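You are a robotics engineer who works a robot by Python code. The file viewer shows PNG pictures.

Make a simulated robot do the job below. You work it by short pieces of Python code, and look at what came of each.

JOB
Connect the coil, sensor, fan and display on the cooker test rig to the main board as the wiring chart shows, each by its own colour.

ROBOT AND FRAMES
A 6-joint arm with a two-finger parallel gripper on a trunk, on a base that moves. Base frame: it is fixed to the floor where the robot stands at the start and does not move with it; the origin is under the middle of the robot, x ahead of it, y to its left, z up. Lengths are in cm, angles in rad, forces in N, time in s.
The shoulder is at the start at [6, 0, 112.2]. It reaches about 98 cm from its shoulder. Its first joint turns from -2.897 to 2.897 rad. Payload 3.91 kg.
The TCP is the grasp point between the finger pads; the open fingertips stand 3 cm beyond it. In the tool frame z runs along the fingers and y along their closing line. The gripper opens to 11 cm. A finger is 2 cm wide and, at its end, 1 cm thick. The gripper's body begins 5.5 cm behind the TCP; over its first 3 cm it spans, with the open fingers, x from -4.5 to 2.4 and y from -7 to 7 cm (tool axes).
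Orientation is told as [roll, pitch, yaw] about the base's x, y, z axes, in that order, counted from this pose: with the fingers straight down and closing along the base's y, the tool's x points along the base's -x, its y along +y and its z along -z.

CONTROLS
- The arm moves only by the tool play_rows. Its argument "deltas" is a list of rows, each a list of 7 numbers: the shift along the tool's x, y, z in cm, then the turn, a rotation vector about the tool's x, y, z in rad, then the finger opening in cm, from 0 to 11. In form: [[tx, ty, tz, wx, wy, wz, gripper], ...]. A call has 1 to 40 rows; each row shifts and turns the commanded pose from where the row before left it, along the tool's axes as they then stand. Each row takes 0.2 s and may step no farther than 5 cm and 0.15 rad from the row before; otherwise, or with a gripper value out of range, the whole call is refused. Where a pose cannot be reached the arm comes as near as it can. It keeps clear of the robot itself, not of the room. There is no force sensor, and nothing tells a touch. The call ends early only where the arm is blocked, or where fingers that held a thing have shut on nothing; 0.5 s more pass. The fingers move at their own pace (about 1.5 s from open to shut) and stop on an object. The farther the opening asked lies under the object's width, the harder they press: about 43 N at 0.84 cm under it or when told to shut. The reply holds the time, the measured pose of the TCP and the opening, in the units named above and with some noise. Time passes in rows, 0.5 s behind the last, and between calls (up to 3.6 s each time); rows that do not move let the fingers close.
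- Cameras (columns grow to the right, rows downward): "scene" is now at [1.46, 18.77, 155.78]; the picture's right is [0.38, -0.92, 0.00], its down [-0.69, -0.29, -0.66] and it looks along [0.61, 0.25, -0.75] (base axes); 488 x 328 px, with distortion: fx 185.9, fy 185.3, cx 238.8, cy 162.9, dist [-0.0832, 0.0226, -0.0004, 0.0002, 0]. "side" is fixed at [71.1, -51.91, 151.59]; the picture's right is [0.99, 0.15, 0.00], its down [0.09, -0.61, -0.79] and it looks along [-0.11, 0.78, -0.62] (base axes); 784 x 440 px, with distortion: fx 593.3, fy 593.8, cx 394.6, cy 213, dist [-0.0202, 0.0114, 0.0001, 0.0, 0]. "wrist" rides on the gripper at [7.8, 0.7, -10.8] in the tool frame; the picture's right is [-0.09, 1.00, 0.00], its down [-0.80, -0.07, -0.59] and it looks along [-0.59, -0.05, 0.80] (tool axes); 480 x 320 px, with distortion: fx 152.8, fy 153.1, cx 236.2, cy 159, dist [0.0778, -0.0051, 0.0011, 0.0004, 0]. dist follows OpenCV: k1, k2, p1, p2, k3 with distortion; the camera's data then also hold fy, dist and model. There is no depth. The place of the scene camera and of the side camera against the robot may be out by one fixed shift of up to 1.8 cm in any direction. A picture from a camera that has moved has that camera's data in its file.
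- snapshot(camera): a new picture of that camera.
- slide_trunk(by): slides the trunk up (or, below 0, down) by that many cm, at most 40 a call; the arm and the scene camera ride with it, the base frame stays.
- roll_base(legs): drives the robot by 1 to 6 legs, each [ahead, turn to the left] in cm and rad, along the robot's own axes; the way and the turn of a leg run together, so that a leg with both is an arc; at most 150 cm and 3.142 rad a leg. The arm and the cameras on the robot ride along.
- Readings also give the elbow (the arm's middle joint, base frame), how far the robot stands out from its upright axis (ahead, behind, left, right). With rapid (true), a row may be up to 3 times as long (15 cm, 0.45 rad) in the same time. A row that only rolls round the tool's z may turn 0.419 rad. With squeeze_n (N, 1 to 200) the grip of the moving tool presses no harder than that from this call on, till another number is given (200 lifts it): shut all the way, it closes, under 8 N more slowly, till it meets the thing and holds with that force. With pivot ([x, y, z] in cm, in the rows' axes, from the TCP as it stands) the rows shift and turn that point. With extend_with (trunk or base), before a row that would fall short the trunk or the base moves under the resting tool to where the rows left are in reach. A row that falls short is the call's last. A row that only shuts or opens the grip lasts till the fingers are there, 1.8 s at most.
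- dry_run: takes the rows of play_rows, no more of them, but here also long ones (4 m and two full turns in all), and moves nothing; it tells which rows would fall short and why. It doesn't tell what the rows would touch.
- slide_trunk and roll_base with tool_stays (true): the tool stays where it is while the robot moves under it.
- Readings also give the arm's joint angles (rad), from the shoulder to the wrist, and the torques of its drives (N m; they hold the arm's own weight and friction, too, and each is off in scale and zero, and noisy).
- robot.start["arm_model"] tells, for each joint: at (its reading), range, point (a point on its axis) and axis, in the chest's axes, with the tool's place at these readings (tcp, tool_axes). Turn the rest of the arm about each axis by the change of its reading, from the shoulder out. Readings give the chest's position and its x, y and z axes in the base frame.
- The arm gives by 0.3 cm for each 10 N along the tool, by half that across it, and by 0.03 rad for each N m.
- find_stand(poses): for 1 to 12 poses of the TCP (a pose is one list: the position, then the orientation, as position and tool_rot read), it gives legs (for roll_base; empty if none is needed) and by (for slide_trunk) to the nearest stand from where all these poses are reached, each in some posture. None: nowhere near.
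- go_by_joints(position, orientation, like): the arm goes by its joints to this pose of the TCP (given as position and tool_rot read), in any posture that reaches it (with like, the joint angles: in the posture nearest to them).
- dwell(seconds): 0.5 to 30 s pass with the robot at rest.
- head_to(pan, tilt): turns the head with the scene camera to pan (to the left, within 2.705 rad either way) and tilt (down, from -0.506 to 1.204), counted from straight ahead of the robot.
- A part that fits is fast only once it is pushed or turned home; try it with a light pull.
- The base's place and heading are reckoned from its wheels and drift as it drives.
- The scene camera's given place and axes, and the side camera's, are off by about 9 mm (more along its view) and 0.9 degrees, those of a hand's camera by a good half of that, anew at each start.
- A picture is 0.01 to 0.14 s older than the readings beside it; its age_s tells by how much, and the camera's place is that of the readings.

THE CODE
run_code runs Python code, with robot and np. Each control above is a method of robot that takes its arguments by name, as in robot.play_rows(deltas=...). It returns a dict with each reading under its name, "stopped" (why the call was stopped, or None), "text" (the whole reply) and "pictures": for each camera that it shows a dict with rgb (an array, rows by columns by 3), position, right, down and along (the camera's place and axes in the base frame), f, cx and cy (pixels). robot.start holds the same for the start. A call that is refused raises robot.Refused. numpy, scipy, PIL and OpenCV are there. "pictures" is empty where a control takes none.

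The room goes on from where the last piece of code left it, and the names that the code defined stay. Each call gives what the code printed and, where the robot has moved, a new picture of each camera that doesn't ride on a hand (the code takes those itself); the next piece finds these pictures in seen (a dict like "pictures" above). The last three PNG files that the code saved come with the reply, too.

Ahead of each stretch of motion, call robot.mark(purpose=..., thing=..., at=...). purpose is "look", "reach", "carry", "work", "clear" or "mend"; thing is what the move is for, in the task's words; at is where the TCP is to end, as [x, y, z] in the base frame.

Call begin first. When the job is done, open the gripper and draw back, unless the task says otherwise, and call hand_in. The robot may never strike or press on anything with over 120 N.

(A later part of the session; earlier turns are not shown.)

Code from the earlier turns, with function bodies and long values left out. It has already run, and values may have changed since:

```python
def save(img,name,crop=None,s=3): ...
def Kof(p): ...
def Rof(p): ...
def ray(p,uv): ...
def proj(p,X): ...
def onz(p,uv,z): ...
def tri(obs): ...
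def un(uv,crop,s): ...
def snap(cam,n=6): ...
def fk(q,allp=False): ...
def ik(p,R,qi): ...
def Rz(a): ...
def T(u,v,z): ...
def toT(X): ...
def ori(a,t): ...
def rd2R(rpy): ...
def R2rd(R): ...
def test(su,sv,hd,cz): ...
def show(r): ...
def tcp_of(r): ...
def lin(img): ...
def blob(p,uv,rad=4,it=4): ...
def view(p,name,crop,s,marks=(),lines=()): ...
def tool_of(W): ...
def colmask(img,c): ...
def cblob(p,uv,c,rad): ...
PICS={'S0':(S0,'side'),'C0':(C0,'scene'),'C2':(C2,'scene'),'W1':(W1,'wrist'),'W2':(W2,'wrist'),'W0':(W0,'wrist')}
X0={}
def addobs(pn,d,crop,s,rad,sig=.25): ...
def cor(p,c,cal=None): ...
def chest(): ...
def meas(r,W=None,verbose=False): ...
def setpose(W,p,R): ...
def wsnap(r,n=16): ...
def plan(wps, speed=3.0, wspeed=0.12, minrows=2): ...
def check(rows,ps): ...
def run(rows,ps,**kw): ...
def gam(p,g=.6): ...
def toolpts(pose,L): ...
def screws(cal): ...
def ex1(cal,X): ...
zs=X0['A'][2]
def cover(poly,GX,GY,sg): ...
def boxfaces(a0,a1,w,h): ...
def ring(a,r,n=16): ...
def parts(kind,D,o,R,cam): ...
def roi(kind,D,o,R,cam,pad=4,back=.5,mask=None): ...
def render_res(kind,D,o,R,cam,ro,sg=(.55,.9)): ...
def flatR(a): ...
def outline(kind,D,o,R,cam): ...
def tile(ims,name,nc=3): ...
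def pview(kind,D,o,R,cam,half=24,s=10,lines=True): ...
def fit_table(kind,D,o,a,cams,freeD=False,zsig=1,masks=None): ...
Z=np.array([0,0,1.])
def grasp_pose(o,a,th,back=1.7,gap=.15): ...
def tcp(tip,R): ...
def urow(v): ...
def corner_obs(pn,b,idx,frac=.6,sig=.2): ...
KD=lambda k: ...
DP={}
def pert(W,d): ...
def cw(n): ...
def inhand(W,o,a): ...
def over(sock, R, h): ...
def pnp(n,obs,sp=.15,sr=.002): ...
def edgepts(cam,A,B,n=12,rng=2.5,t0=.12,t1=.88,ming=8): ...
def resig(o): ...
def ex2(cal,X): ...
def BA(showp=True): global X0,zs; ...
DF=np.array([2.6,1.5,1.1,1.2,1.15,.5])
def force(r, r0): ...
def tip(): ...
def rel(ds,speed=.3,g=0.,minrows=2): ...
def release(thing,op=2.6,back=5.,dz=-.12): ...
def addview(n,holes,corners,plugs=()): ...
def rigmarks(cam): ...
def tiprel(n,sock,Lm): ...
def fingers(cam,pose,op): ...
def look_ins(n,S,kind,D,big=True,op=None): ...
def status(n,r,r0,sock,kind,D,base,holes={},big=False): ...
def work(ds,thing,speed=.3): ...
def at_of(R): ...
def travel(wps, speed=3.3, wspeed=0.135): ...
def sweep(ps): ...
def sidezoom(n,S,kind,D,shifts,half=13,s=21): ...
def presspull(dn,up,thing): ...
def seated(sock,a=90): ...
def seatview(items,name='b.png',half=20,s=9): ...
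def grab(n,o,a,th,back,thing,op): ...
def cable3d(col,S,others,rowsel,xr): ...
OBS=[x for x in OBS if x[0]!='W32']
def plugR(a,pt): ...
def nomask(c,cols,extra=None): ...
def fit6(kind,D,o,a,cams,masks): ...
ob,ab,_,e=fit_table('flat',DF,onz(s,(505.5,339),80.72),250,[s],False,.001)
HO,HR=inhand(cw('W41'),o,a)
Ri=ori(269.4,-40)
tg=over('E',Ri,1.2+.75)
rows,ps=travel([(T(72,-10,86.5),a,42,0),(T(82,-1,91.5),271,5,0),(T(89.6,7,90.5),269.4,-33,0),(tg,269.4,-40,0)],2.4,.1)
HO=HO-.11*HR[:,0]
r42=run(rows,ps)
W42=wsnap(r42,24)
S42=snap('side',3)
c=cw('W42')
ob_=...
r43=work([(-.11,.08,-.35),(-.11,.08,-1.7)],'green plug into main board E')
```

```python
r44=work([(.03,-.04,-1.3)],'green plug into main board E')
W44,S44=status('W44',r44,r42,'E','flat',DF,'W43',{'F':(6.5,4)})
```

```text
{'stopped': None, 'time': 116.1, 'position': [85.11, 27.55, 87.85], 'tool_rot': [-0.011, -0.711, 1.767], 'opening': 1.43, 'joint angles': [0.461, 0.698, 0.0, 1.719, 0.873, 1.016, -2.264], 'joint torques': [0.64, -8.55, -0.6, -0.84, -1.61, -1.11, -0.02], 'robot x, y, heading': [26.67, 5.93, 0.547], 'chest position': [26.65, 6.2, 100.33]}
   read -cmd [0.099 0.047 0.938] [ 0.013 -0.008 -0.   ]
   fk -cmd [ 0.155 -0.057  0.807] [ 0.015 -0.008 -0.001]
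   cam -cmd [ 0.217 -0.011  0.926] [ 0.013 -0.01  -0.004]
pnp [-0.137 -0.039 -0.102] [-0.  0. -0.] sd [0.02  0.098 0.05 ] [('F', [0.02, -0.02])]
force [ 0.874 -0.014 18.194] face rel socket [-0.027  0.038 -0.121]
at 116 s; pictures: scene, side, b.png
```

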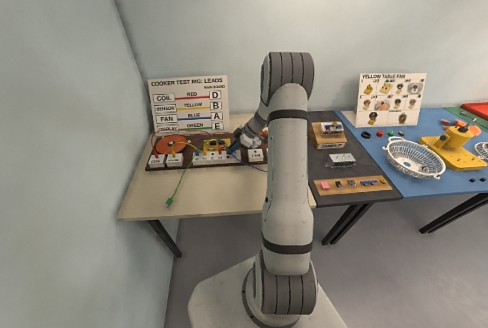

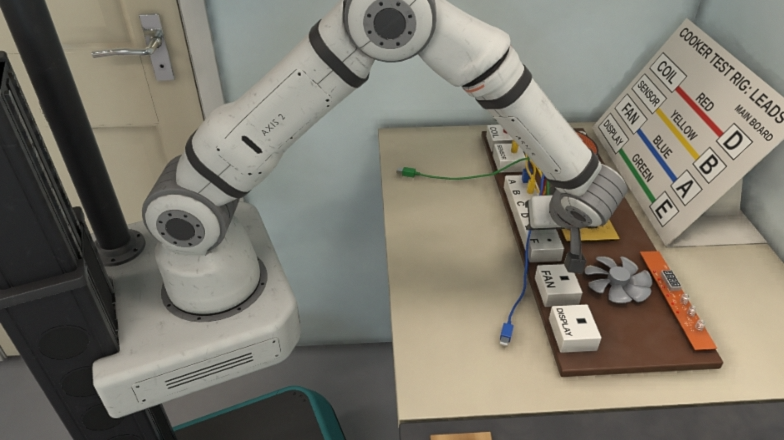

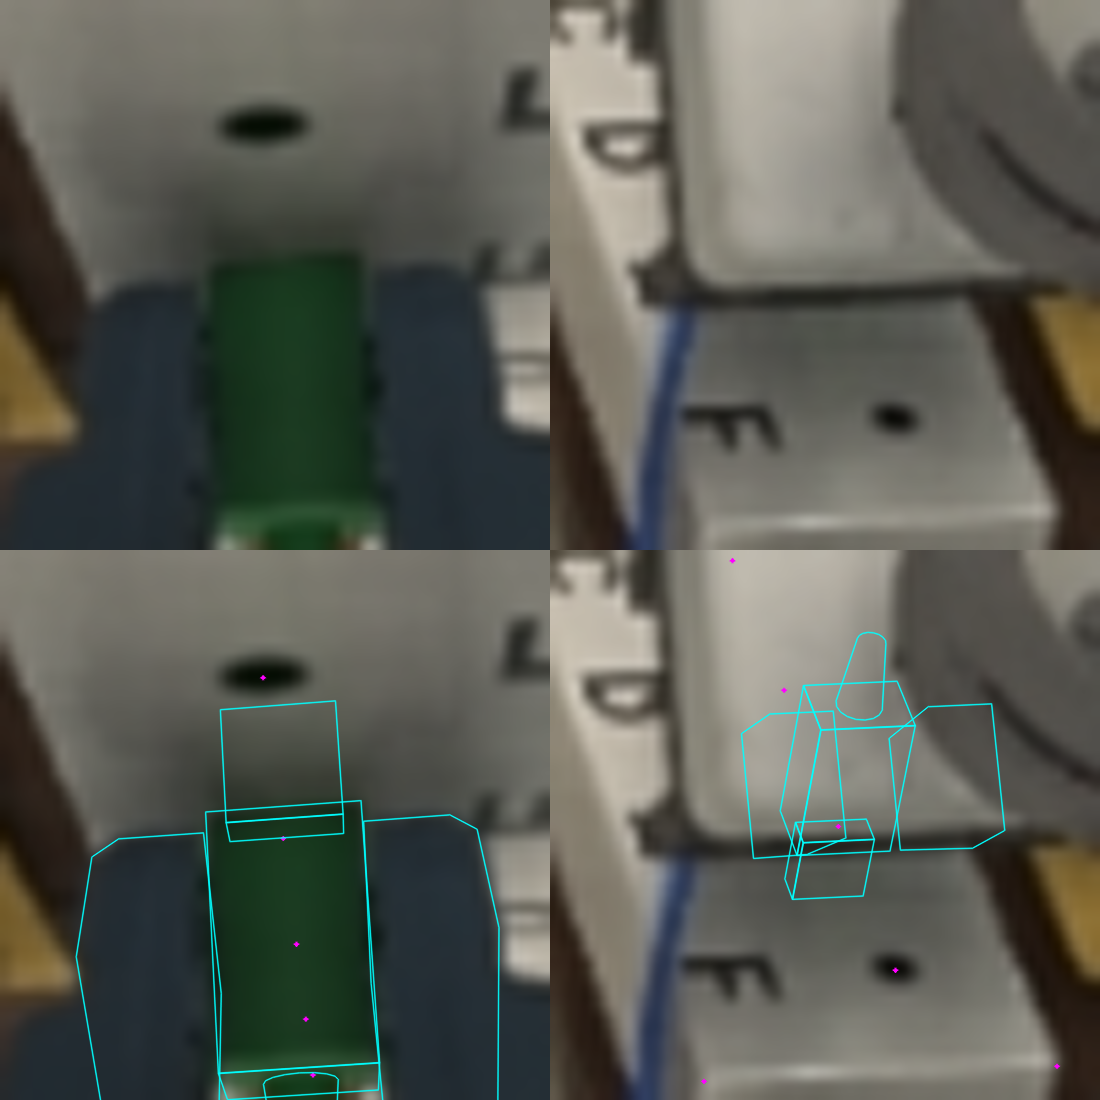

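```python
r45=presspull(0,1.12,'light pull on green plug in E')
W45,S45=status('W45',r45,r42,'E','flat',DF,'W43',{'F':(6.5,4)})
```

```text
{'stopped': None, 'time': 117.0, 'position': [85.19, 27.54, 87.94], 'tool_rot': [-0.009, -0.695, 1.763], 'opening': 1.43, 'joint angles': [0.456, 0.686, 0.0, 1.726, 0.859, 1.005, -2.246], 'joint torques': [-1.3, -20.88, -0.79, -4.74, 0.18, 1.22, 0.08], 'robot x, y, heading': [26.67, 5.93, 0.547], 'chest position': [26.71, 6.28, 100.13]}
   read -cmd [ 0.176  0.022 -0.092] [-0.003 -0.007 -0.003]
   fk -cmd [ 0.002 -0.014 -0.056] [-0.002 -0.007 -0.005]
   cam -cmd [ 0.191  0.139 -0.187] [-0.002 -0.007 -0.003]
pnp [-0.1   -0.069 -0.17 ] [-0.  0. -0.] sd [0.021 0.105 0.056] [('F', [0.02, -0.03])]
force [ 2.954 -0.621 -2.151] face rel socket [-0.027  0.013 -0.106]
at 117 s; pictures: scene, side, b.png
```

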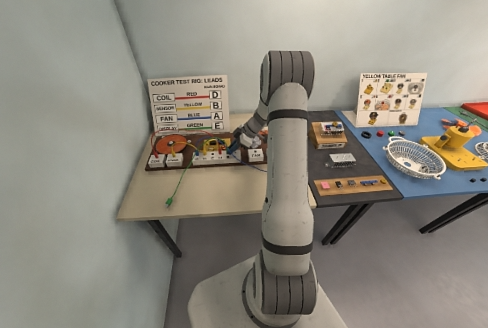

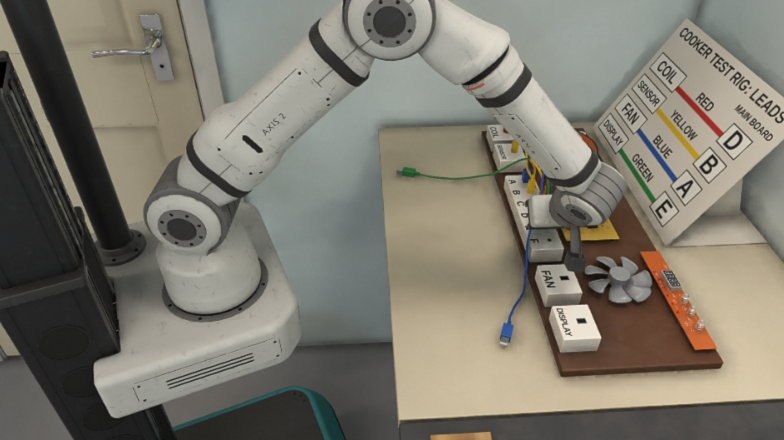

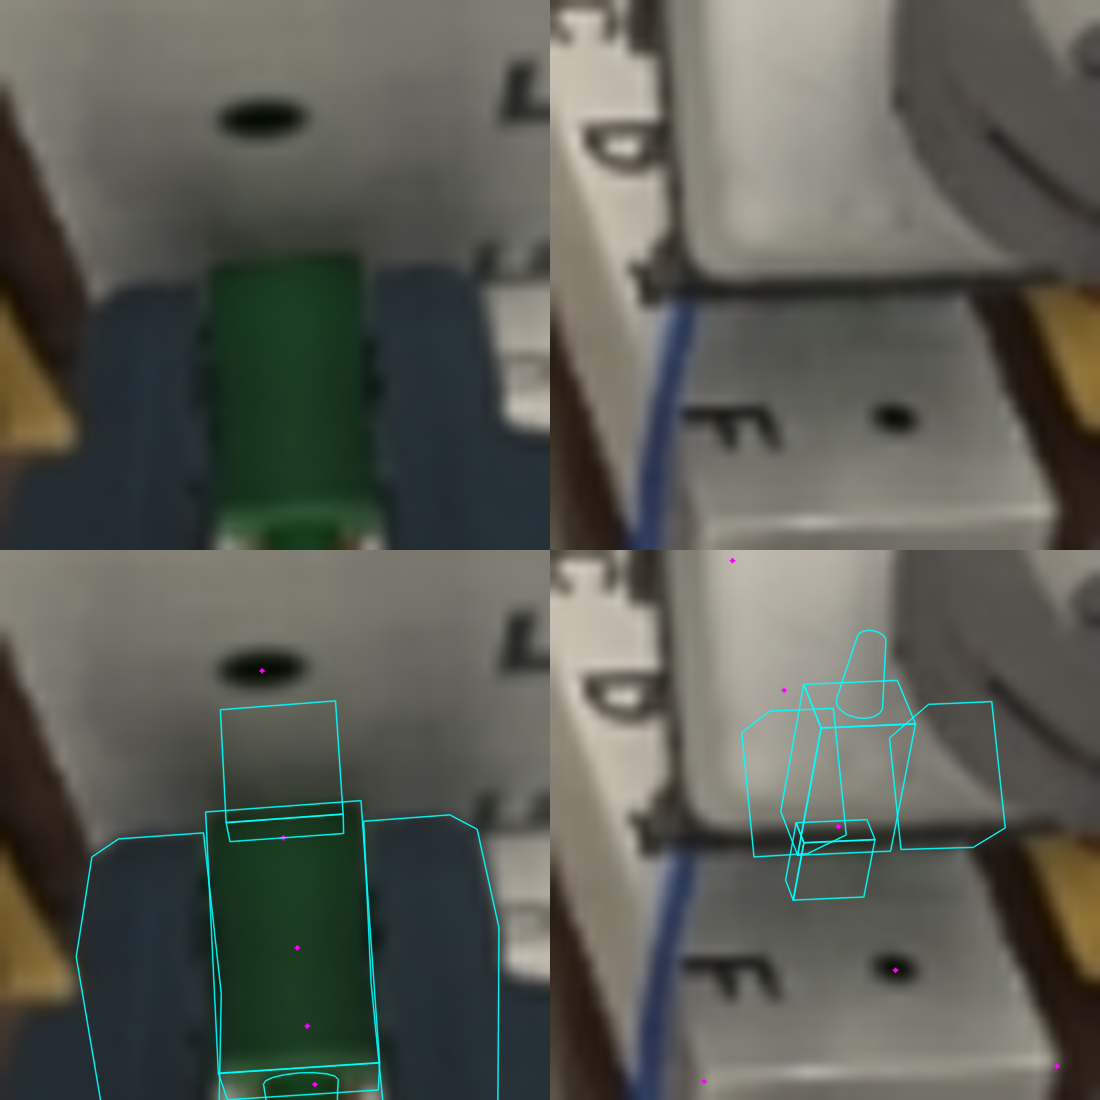

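```python
r46=release('green plug in E',2.3,5.5,-.08)
W46=wsnap(r46,16);S46=snap('side',3);PICS['W46']=(W46,'wrist');addview('W46',{'F':(6,5)},{})
s=cor(S46,'side');o,a,_,e=fit_table('flat',DF,ob,ab,[s],False,.001);print(toT(o),a,e)
g,Rg=grasp_pose(o.copy(),a,45,1.75)
rows,ps=travel([(T(85,1,91.5),262,-10,2.8),(g+T(.7,1,5.5),a+2,33,3.),(g+2.5*Z,a,45,3.)],3.,.11);check(rows,ps);sweep(ps)
robot.mark(purpose='reach',thing='blue lead, right plug',at=tcp(g,Rg))
r47=run(rows,ps)
W47=wsnap(r47);S47=snap('side',3);PICS['W47']=(W47,'wrist');addview('W47',{'disp':(14,12)},{})
o,a,_,e=fit_table('flat',DF,o,a,[cw('W47')],False,.001);print(toT(o),a,e)
o6,a6,pt=fit6('flat',DF,o,a,[cw('W47'),s],[None,None]);print(toT(o6),a6,pt)
view(W47,'a.png',(0,0,400,210),3,marks=rigmarks(cw('W47')),lines=outline('flat',DF,o,flatR(a),cw('W47')))
seatview([('E',cw('W46')),('E',s)])
```

```text
{'stopped': None, 'time': 118.9, 'position': [85.6, 24.13, 92.33], 'tool_rot': [0.004, -0.694, 1.756], 'opening': 2.27, 'joint angles': [0.515, 0.627, 0.0, 1.689, 0.785, 1.105, -2.19], 'joint torques': [-0.84, -18.2, -0.6, -6.0, 0.4, 0.35, 0.08], 'robot x, y, heading': [26.67, 5.93, 0.547], 'chest position': [26.7, 6.31, 100.16]}
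   read -cmd [-0.063  0.133  0.164] [-0.004  0.003 -0.002]
   fk -cmd [-0.03   0.132  0.137] [-0.005  0.002 -0.003]
   cam -cmd [0.125 0.151 0.067] [-0.004  0.002 -0.002]
pnp [-0.084 -0.063 -0.099] [-0.  0.  0.] sd [0.024 0.093 0.066] [('F', [0.02, -0.03])]
[77.51  -9.233 80.72 ] 243.03989241749116 5.527376805349312
rows 17 max dq [0.02 0.06 0.   0.02 0.13 0.06 0.14] min [ 0.28  0.42  0.    1.69 -0.71  0.88 -2.19] max [ 0.52  0.7   0.    1.9   0.78  1.18 -0.55]
every row is in reach
hand sweep min [ 74.824 -13.236  82.755] max [ 94.902  13.095 118.273]
{'stopped': None, 'time': 122.7, 'position': [78.53, 9.41, 85.77], 'tool_rot': [-0.004, 0.784, 1.301], 'opening': 2.86, 'joint angles': [0.278, 0.691, 0.0, 1.852, -0.719, 1.18, -0.546], 'joint torques': [-0.06, -17.78, -0.9, -4.33, -0.28, 0.49, 0.04], 'robot x, y, heading': [26.67, 5.93, 0.547], 'chest position': [26.7, 6.31, 100.16]}
   read -cmd [-0.126  0.002  0.187] [-0.    -0.003  0.004]
   fk -cmd [-0.128 -0.044  0.116] [-0.002 -0.004  0.003]
   cam -cmd [0.028 0.051 0.092] [-0.001 -0.005  0.004]
pnp [ 0.004 -0.065  0.024] [-0. -0. -0.] sd [0.057 0.025 0.083] [('disp', [-0.01, -0.01])]
[77.456 -9.646 80.72 ] 243.5191619952113 4.583099226924351
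[77.459 -9.577 80.826] 243.76570444986623 4.470052579537908
at 123 s; pictures: scene, side, a.png, b.png
```

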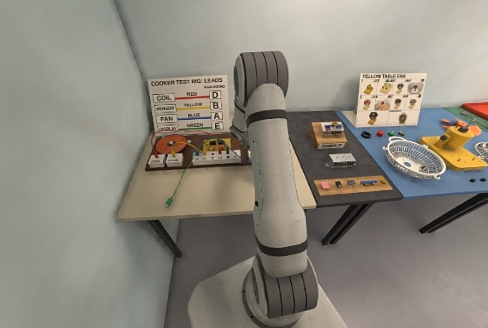

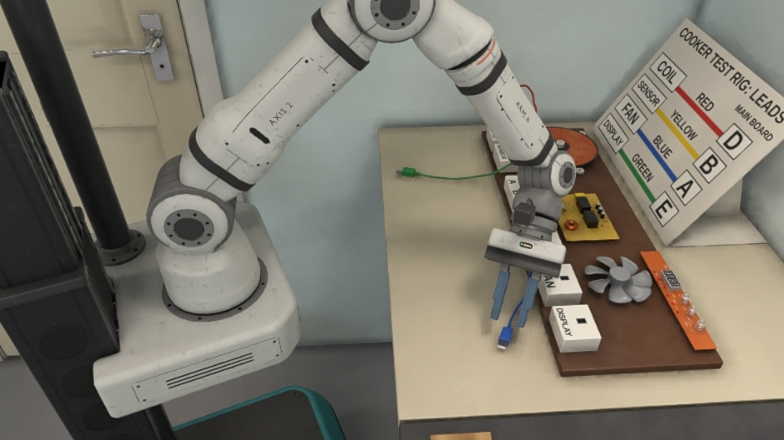

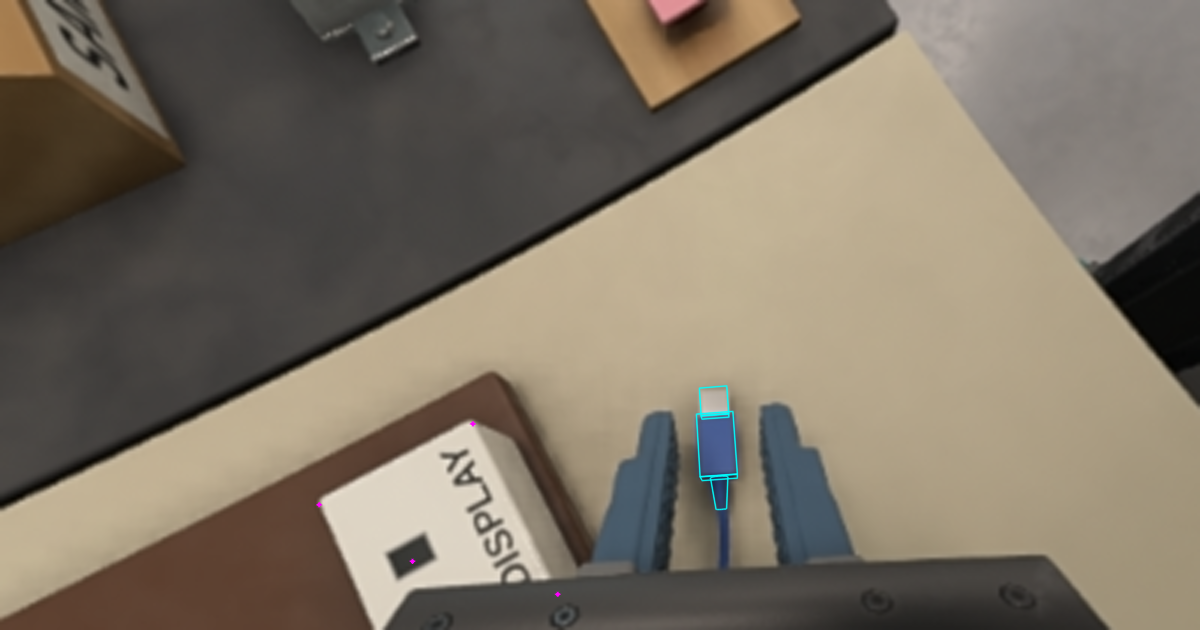

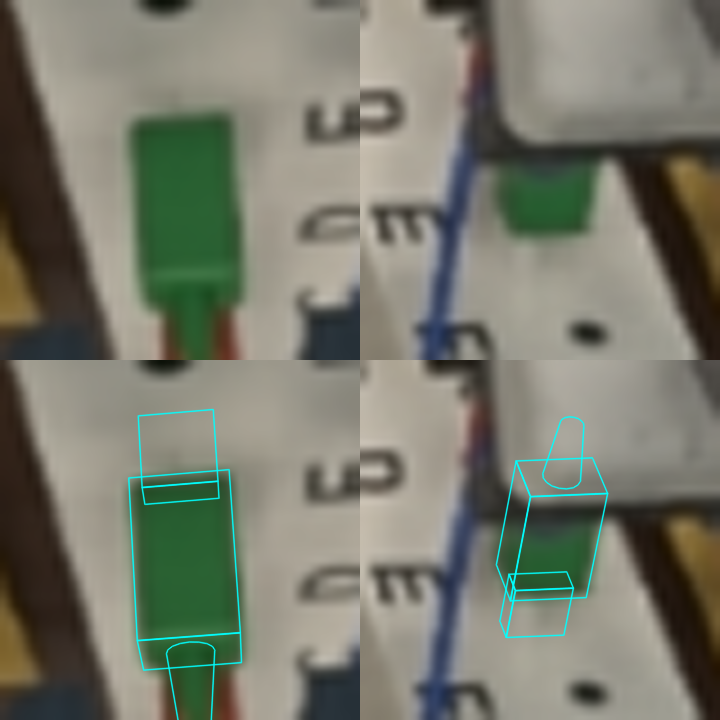

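```python
OBS=[x for x in OBS if x[0]!='W47']
def blob2(p,uv,rad):
    g=p['img'].mean(2);Y,X=np.mgrid[:g.shape[0],:g.shape[1]];d=np.hypot((X-uv[0])/rad[0],(Y-uv[1])/rad[1]);hi=np.percentile(g[d<1.1],75);lo=np.percentile(g[d<1],5)
    w=np.clip(((hi-g)/(hi-lo)-.25)/.5,0,1)*(d<1);return np.array([(w*X).sum(),(w*Y).sum()])/w.sum()
h=blob2(W47,un((411,556),(0,0),3),(10,9));print(h*3+1)
pnp('W47',[('disp',h,.15),('topdisp2',un((319,501),(0,0),3),.6),('topdisp3',un((472,420),(0,0),3),.6)],.1,.0012)
s=cor(S47,'side')
for c in(cw('W47'),s):
    o_,a_,_,e=fit_table('flat',DF,o,a,[c],False,.001);print(toT(o_),a_,e)
o6,a6,pt=fit6('flat',DF,o,a,[cw('W47'),s],[None,None]);print(toT(o6),a6,pt)
o,a,_,e=fit_table('flat',DF,o,a,[cw('W47')],False,.001)
g,Rg=grasp_pose(o.copy(),a,45,1.8,.12);print('rail corners',toT(toolpts((g-3*Rg[:,2],Rg),[(-2.3,-5.3,-5.5),(-2.3,5.3,-5.5),(-4.5,-1.5,-5.8),(-4.5,1.5,-5.8)])))
tile([pview('flat',DF,o,flatR(a),k,24,11) for k in(cw('W47'),s)],'a.png',2)
```

```text
[410.548 555.919]
pnp [0.022 0.094 0.032] [-0. -0.  0.] sd [0.051 0.025 0.075] [('disp', [0.05, 0.06]), ('topdisp2', [-0.47, -0.44]), ('topdisp3', [-0.35, -0.25])]
[77.475 -9.491 80.72 ] 243.48491912359802 4.605262675463009
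[77.516 -9.215 80.72 ] 242.61905986456188 5.920635469982679
[77.467 -9.446 80.919] 243.36533907153813 -3.646606662547578
rail corners [[86.13  -4.014 85.316]
 [76.645  0.718 85.316]
 [83.519 -0.736 83.972]
 [80.835  0.604 83.972]]
at 123 s; pictures: a.png
```

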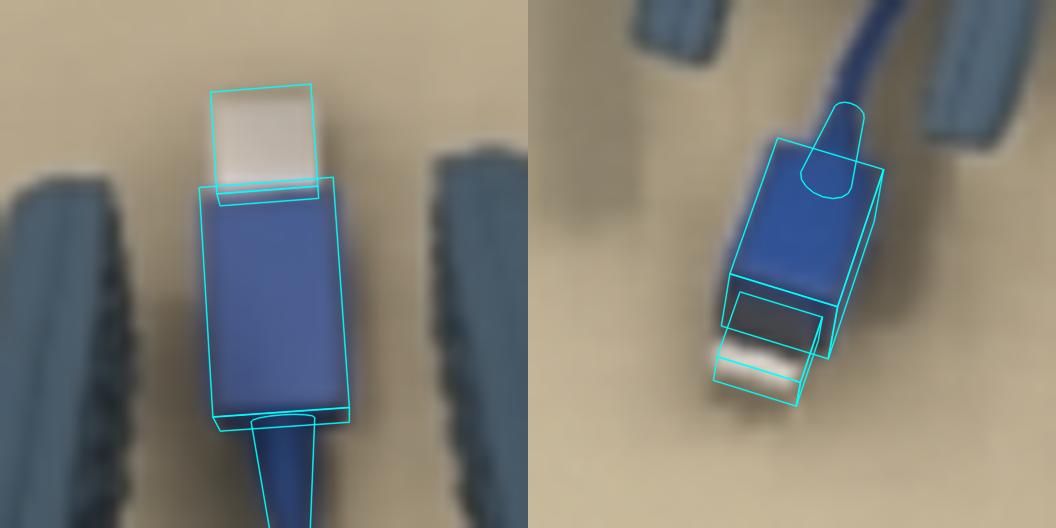

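```python
DF=np.array([2.55,1.5,1.1,1.13,1.17,.5])
o,a,_,e=fit_table('flat',DF,o,a,[cw('W47')],False,.001);print(toT(o),a,e)
r48=grab('W47',o,a,45,1.78,'blue lead, right plug',3.)
W48=wsnap(r48);S48=snap('side',3);PICS['W48']=(W48,'wrist');DP['W48']=DP['W47'].copy()
pnp('W48',[('disp',blob2(W48,proj(cw('W48'),X0['disp']),(12,10)),.15)],.1,.0012)
HO,HR=inhand(cw('W48'),o,a);print(HO)
look_ins('W48',S48,'flat',DF,True)
Ri=ori(269.4,-45);tg=over('fan',Ri,1.13+.75)
rows,ps=travel([(T(79.5,-7,86.5),a+4,35,0),(T(86,-3.5,90.5),260,-12,0),(tg+T(-.2,-.6,1.8),268.5,-40,0),(tg,269.4,-45,0)],2.4,.1);check(rows,ps);sweep(ps)
```

```text
[77.483 -9.482 80.72 ] 243.4411038582595 4.31455595723243
off [-0.022  0.054  0.097]
{'stopped': None, 'time': 124.6, 'position': [78.79, 9.05, 83.06], 'tool_rot': [-0.002, 0.784, 1.301], 'opening': 1.47, 'joint angles': [0.284, 0.745, 0.0, 1.845, -0.735, 1.141, -0.517], 'joint torques': [-0.72, -18.57, -0.4, -3.98, -0.31, 0.48, 0.04], 'robot x, y, heading': [26.67, 5.93, 0.547], 'chest position': [26.7, 6.32, 100.16]}
   read -cmd [ 0.068 -0.136  0.104] [ 0.001 -0.002 -0.005]
   fk -cmd [ 0.043 -0.049  0.042] [ 0.    -0.003 -0.003]
   cam -cmd [ 0.18   0.041 -0.074] [ 0.001 -0.002 -0.004]
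pnp [0.043 0.046 0.014] [-0. -0.  0.] sd [0.063 0.024 0.078] [('disp', [-0.0, 0.01])]
[0.698 0.    3.907]
rows 20 max dq [0.03 0.06 0.   0.03 0.12 0.06 0.14] min [ 0.28  0.46  0.    1.6  -0.74  0.88 -2.34] max [ 0.7   0.74  0.    1.87  0.78  1.24 -0.52]
every row is in reach
hand sweep min [ 75.041 -23.602  80.661] max [ 95.093  12.852 117.294]
at 125 s; pictures: scene, side, a.png, b.png
```

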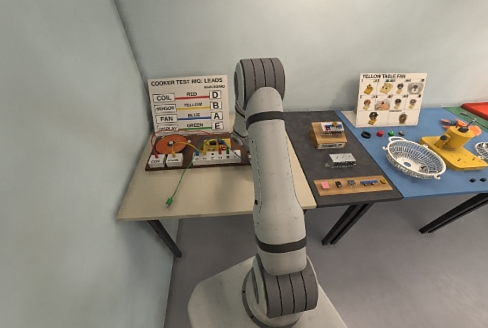

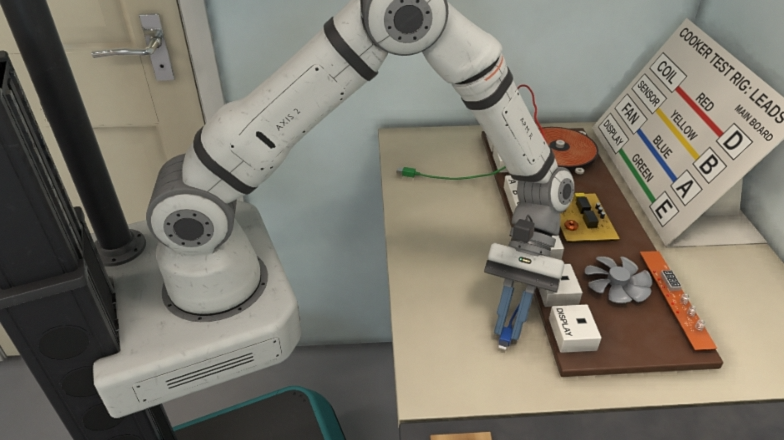

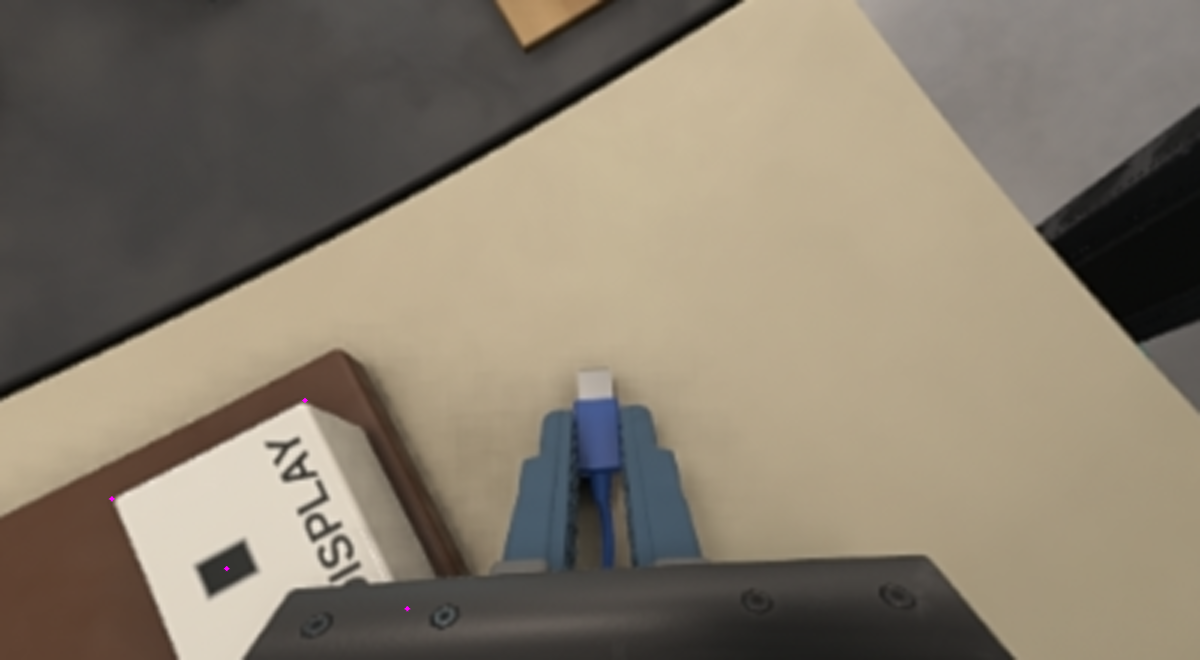

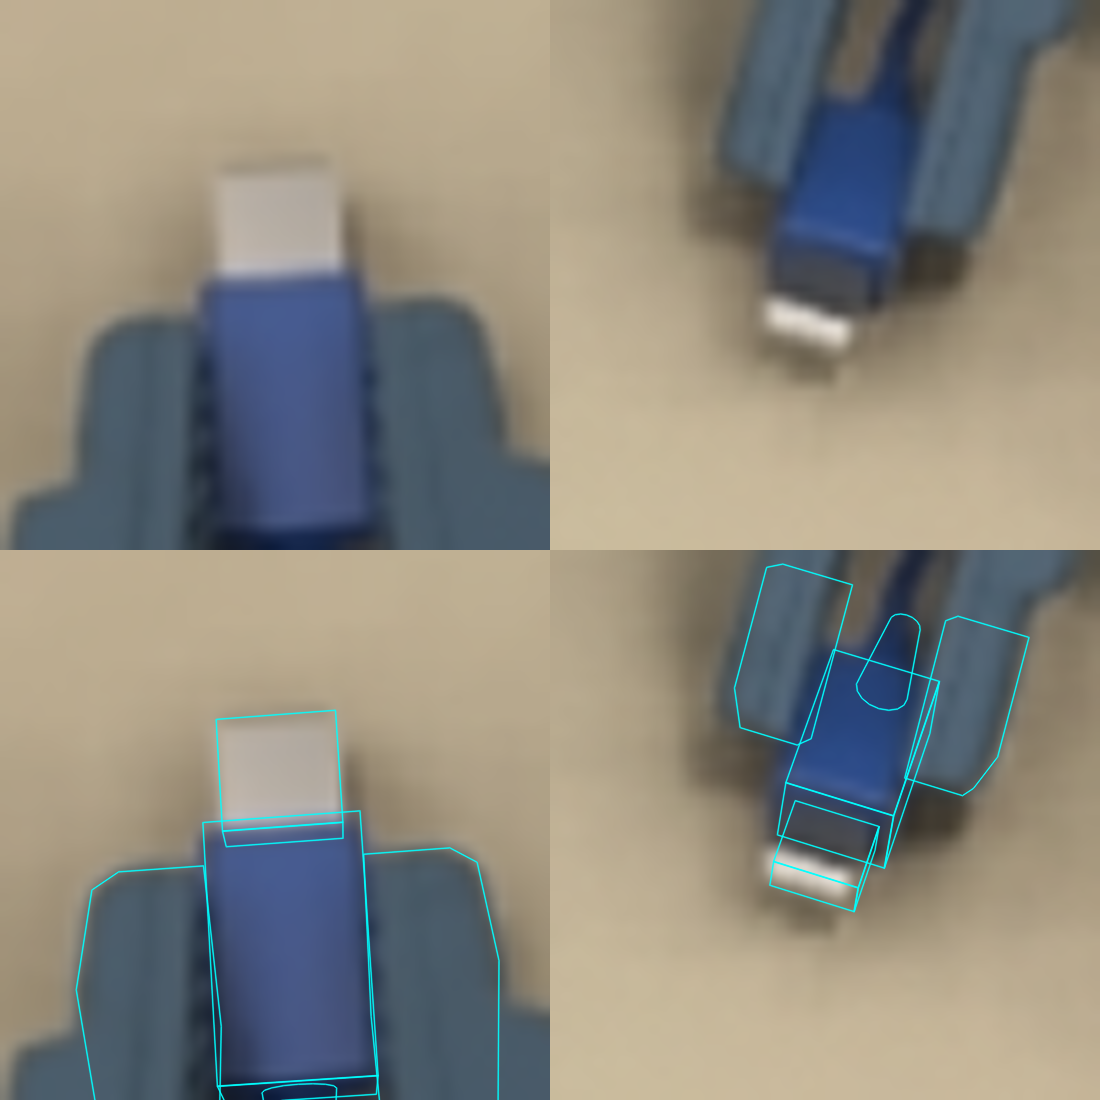

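```python
print('sample box corner',toT(onz(cw('W47'),un((185,160),(0,0),3),80.1)))
HO=HO-.03*HR[:,0]
robot.mark(purpose='carry',thing='blue lead, plug for the fan',at=tcp(tg,Ri))
r49=run(rows,ps)
W49=wsnap(r49,24);S49=snap('side',3);PICS['W49']=(W49,'wrist')
look_ins('W49',S49,'flat',DF);d=tiprel('W49','fan',1.13)
```

```text
sample box corner [ 92.332 -32.405  80.1  ]
{'stopped': None, 'time': 129.1, 'position': [87.62, 14.84, 89.68], 'tool_rot': [-0.003, -0.788, 1.759], 'opening': 1.47, 'joint angles': [0.698, 0.74, 0.0, 1.599, 0.785, 1.241, -2.344], 'joint torques': [-0.5, -20.37, -0.56, -5.58, 0.36, 0.47, 0.05], 'robot x, y, heading': [26.67, 5.93, 0.547], 'chest position': [26.72, 6.32, 100.16]}
   read -cmd [ 0.095 -0.12  -0.05 ] [ 0.003 -0.002 -0.003]
   fk -cmd [-0.006 -0.073 -0.004] [ 0.001 -0.003 -0.002]
   cam -cmd [ 0.146 -0.056 -0.056] [ 0.002 -0.002 -0.003]
tip rel socket [ 0.094 -0.076  0.748] axis [ 0.002  0.    -1.   ]
at 129 s; pictures: scene, side, a.png, b.png
```

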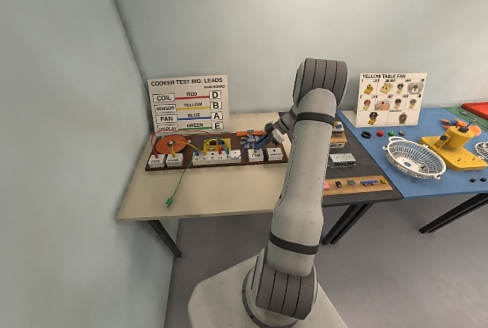

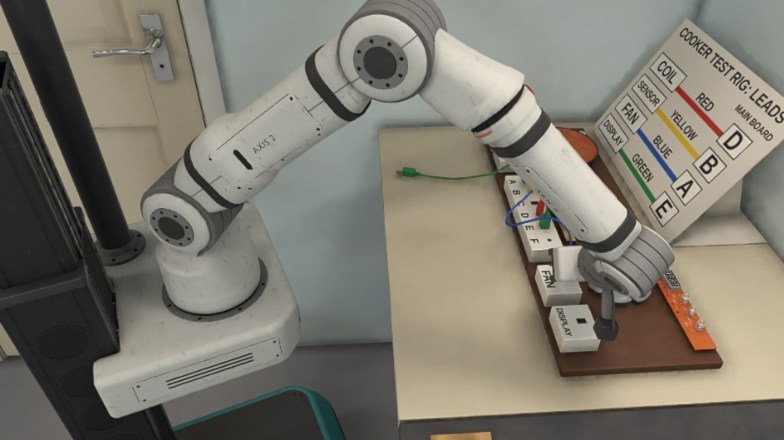

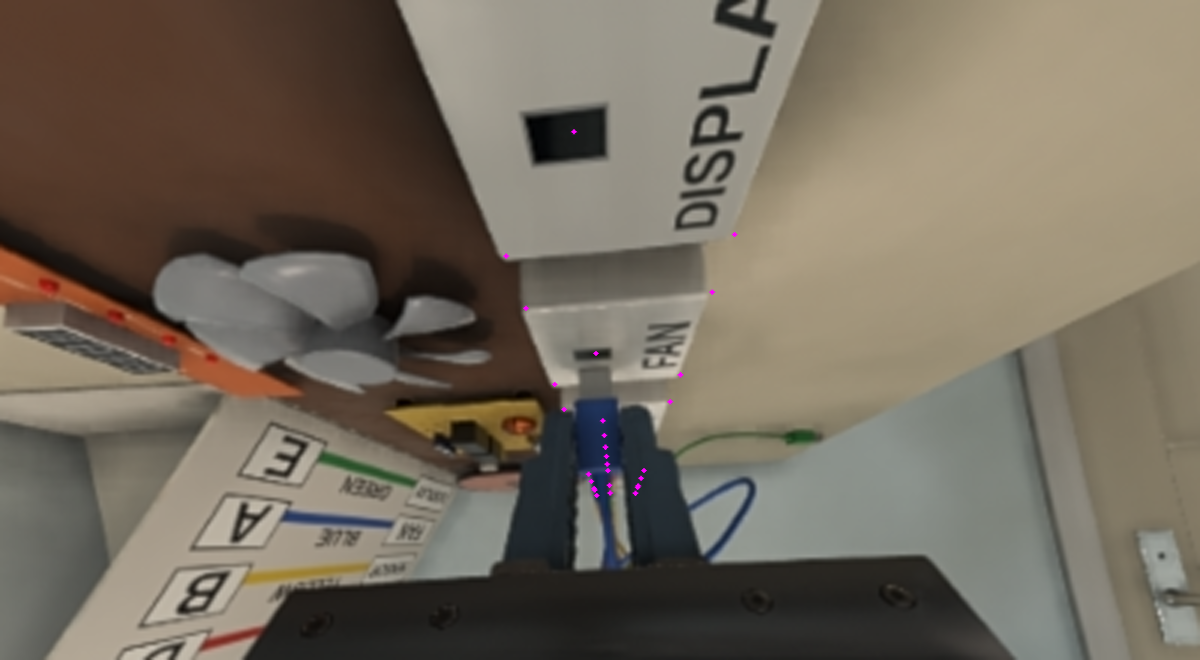

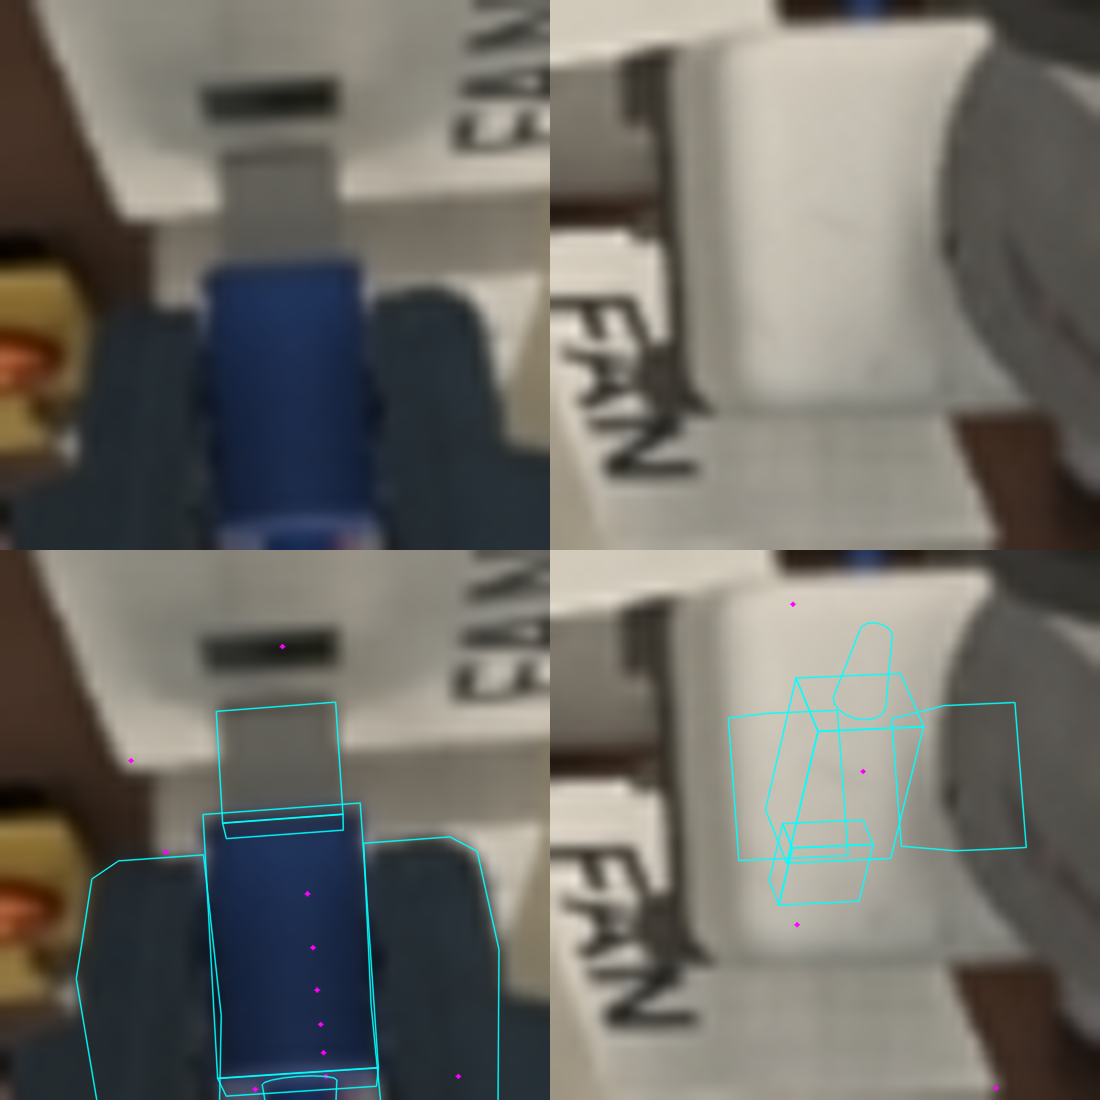

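```python
c=cw('W49');hd_=proj(c,np.mean([onz(c,un(x,(40,0),3),zs) for x in[(521,113),(608,103),(607,157),(533,166)]],0))
pnp('W49',[('disp',hd_,.25),('fan',blob2(W49,proj(c,X0['fan'])+[-1,.4],(9,4)),.2),('topfan1',un((552,386.5),(40,0),3),.4),('topfan0',un((676,376),(40,0),3),.6),('topdisp1',un((503,261),(40,0),3),.8)],.1,.0012)
HO[1]=.02;d=tiprel('W49','fan',1.13)
assert np.abs(d[:2]).max()<.3
du,dv=-d[0]+.03,-d[1]*.7
r50=work([(du,dv,-.35),(du,dv,-d[2]-.9)],'blue plug into the fan socket')
W50,S50=status('W50',r50,r49,'fan','flat',DF,'W49')
```

```text
pnp [-0.111 -0.053 -0.035] [-0.  0. -0.] sd [0.014 0.041 0.036] [('disp', [0.06, 0.0]), ('fan', [-0.04, 0.13]), ('topfan1', [-0.01, -0.4]), ('topfan0', [0.42, -0.05]), ('topdisp1', [-0.4, -0.79])]
tip rel socket [-0.038 -0.13   0.713] axis [ 0.002  0.    -1.   ]
{'stopped': None, 'time': 130.8, 'position': [87.63, 15.01, 88.41], 'tool_rot': [-0.002, -0.786, 1.762], 'opening': 1.47, 'joint angles': [0.696, 0.763, 0.0, 1.599, 0.792, 1.223, -2.361], 'joint torques': [-3.0, -16.82, -0.94, -3.83, 0.37, 0.03, 0.01], 'robot x, y, heading': [26.67, 5.93, 0.547], 'chest position': [26.65, 6.27, 100.17]}
   read -cmd [ 0.071 -0.046  0.293] [ 0.001 -0.001  0.   ]
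   fk -cmd [ 0.052 -0.083  0.245] [ 0.001 -0.004 -0.002]
   cam -cmd [ 0.181 -0.125  0.303] [ 0.002 -0.003 -0.004]
force [-1.344 -4.527  6.626] face rel socket [ 0.05  -0.044  0.545]
at 131 s; pictures: scene, side, b.png
```

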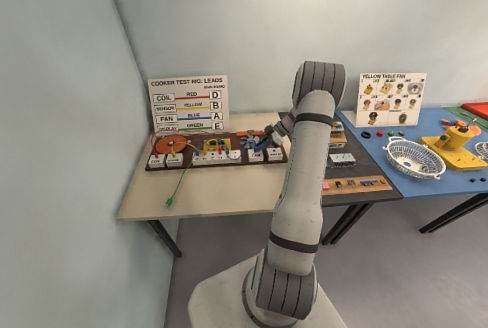

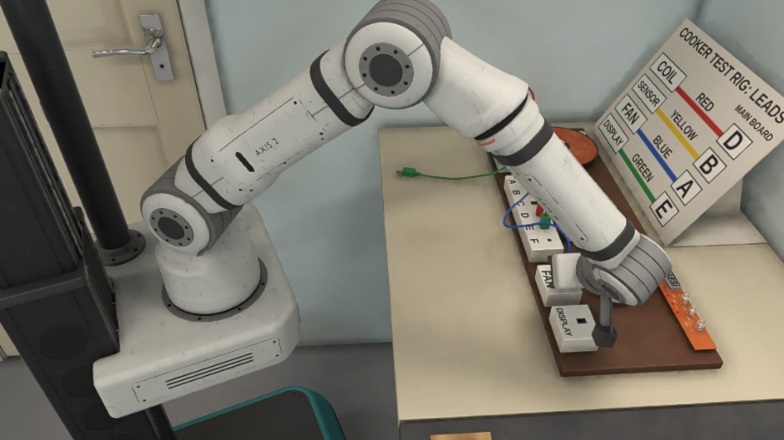

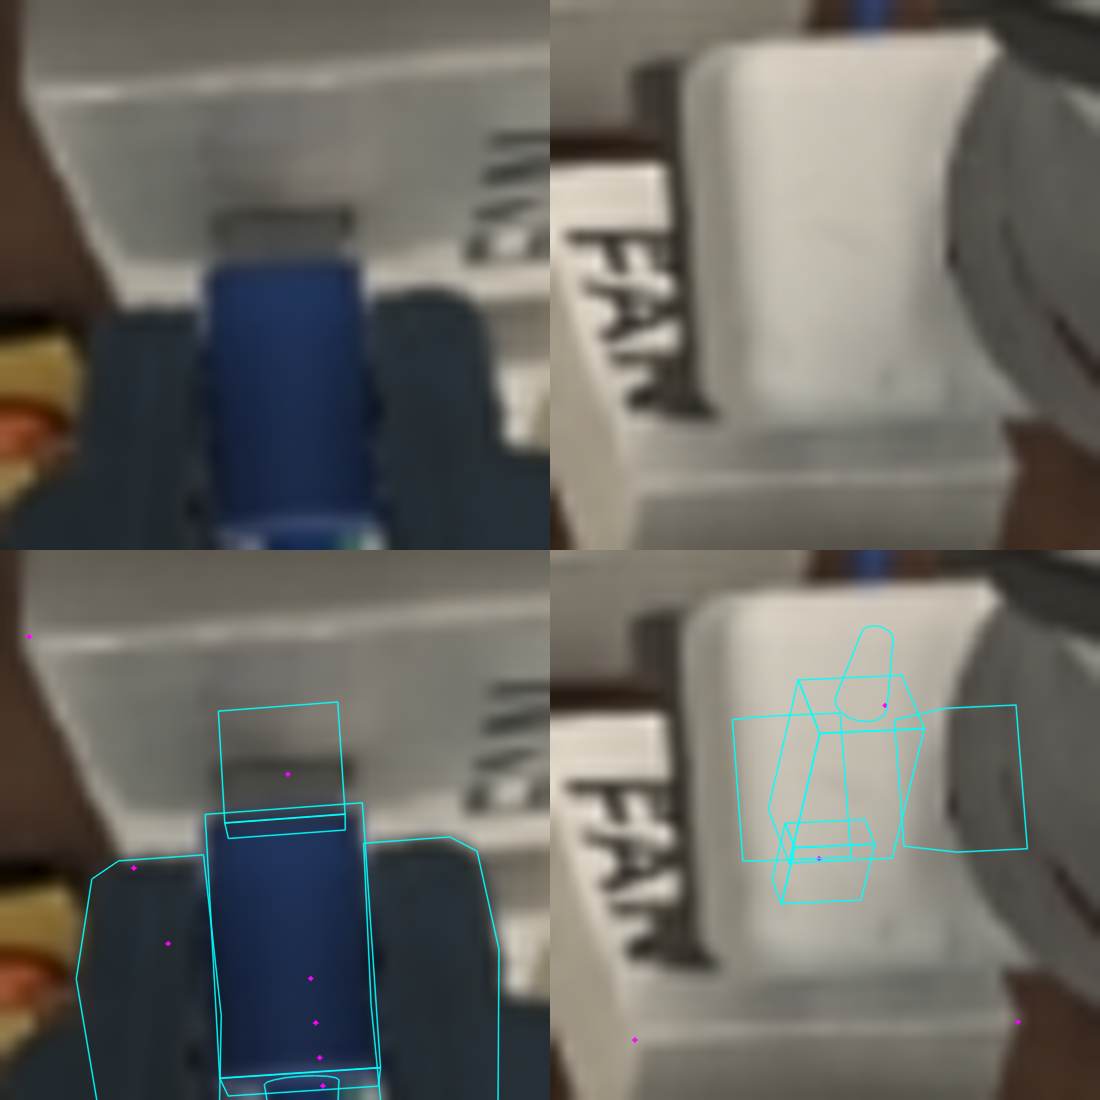

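```python
r51=work([(-.02,-.06,-1.25)],'blue plug into the fan socket')
W51,S51=status('W51',r51,r49,'fan','flat',DF,'W49')
```

```text
{'stopped': None, 'time': 132.0, 'position': [87.5, 14.91, 87.89], 'tool_rot': [-0.002, -0.799, 1.763], 'opening': 1.47, 'joint angles': [0.7, 0.782, 0.0, 1.593, 0.799, 1.227, -2.372], 'joint torques': [-2.15, -10.87, -0.79, -2.76, -0.54, -1.55, -0.01], 'robot x, y, heading': [26.67, 5.93, 0.547], 'chest position': [26.57, 6.15, 100.22]}
   read -cmd [-0.056 -0.058  1.023] [ 0.014 -0.002  0.001]
   fk -cmd [ 0.083 -0.139  0.714] [ 0.012  0.001 -0.001]
   cam -cmd [ 0.123 -0.052  1.001] [ 0.014 -0.004 -0.   ]
force [-3.032 -3.676 16.7  ] face rel socket [-0.029 -0.063 -0.044]
at 132 s; pictures: scene, side, b.png
```

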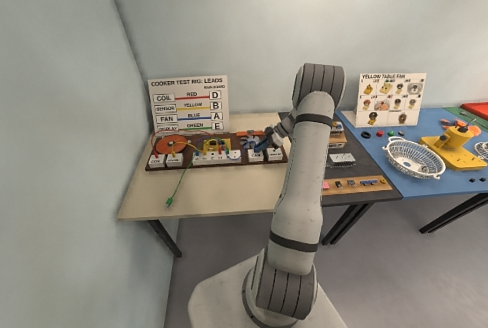

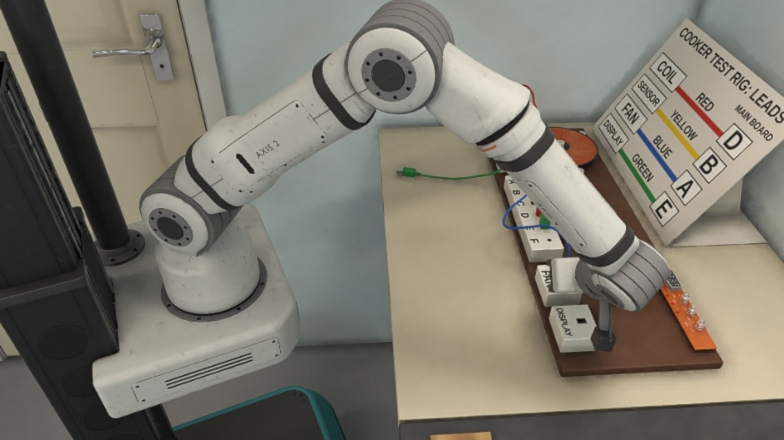

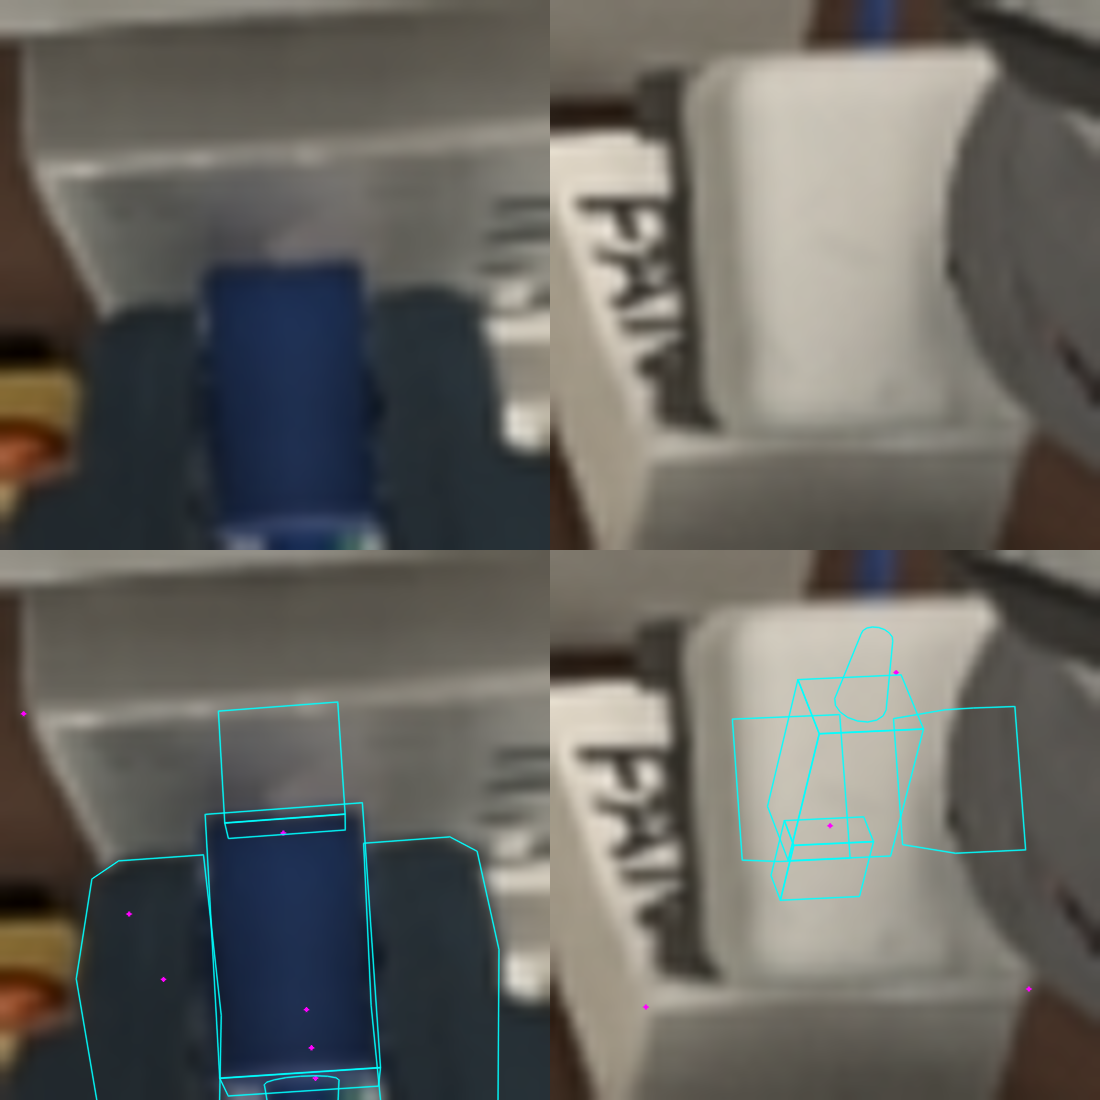

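```python
r52=presspull(0,1.18,'light pull on blue plug in the fan socket')
W52,S52=status('W52',r52,r49,'fan','flat',DF,'W49');C52=snap('scene',3)
s=cor(S52,'side');c=cor(C52,'scene');o=onz(s,(403,172),80.72)
for k in(s,c):
    o_,a_,_,e=fit_table('flat',DF,o,165,[k],False,.001);print(toT(o_),a_,e)
o,a,_,e=fit_table('flat',DF,o,165,[s],False,.001)
tile([pview('flat',DF,o,flatR(a),s,24,11,False),pview('flat',DF,o,flatR(a),s,24,11),view(c,None,(150,120,282,220),4)],'a.png',3)
```

```text
{'stopped': None, 'time': 132.8, 'position': [87.55, 14.98, 87.87], 'tool_rot': [0.002, -0.779, 1.758], 'opening': 1.47, 'joint angles': [0.695, 0.768, 0.0, 1.602, 0.787, 1.215, -2.361], 'joint torques': [-3.31, -23.81, -0.86, -6.31, 1.48, 1.33, 0.04], 'robot x, y, heading': [26.67, 5.93, 0.547], 'chest position': [26.75, 6.15, 100.19]}
   read -cmd [ 0.007  0.001 -0.177] [-0.006  0.001 -0.001]
   fk -cmd [-0.045 -0.041 -0.157] [-0.006  0.001 -0.001]
   cam -cmd [ 0.176 -0.1   -0.244] [-0.006  0.001 -0.003]
force [-1.043 -3.936 -4.998] face rel socket [-0.037 -0.089 -0.014]
[66.008 37.017 80.72 ] 156.68876236232708 3.9856588129153425
[66.095 37.063 80.72 ] 159.4846794701519 2.9736690896577183
at 133 s; pictures: scene, side, b.png, a.png
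```

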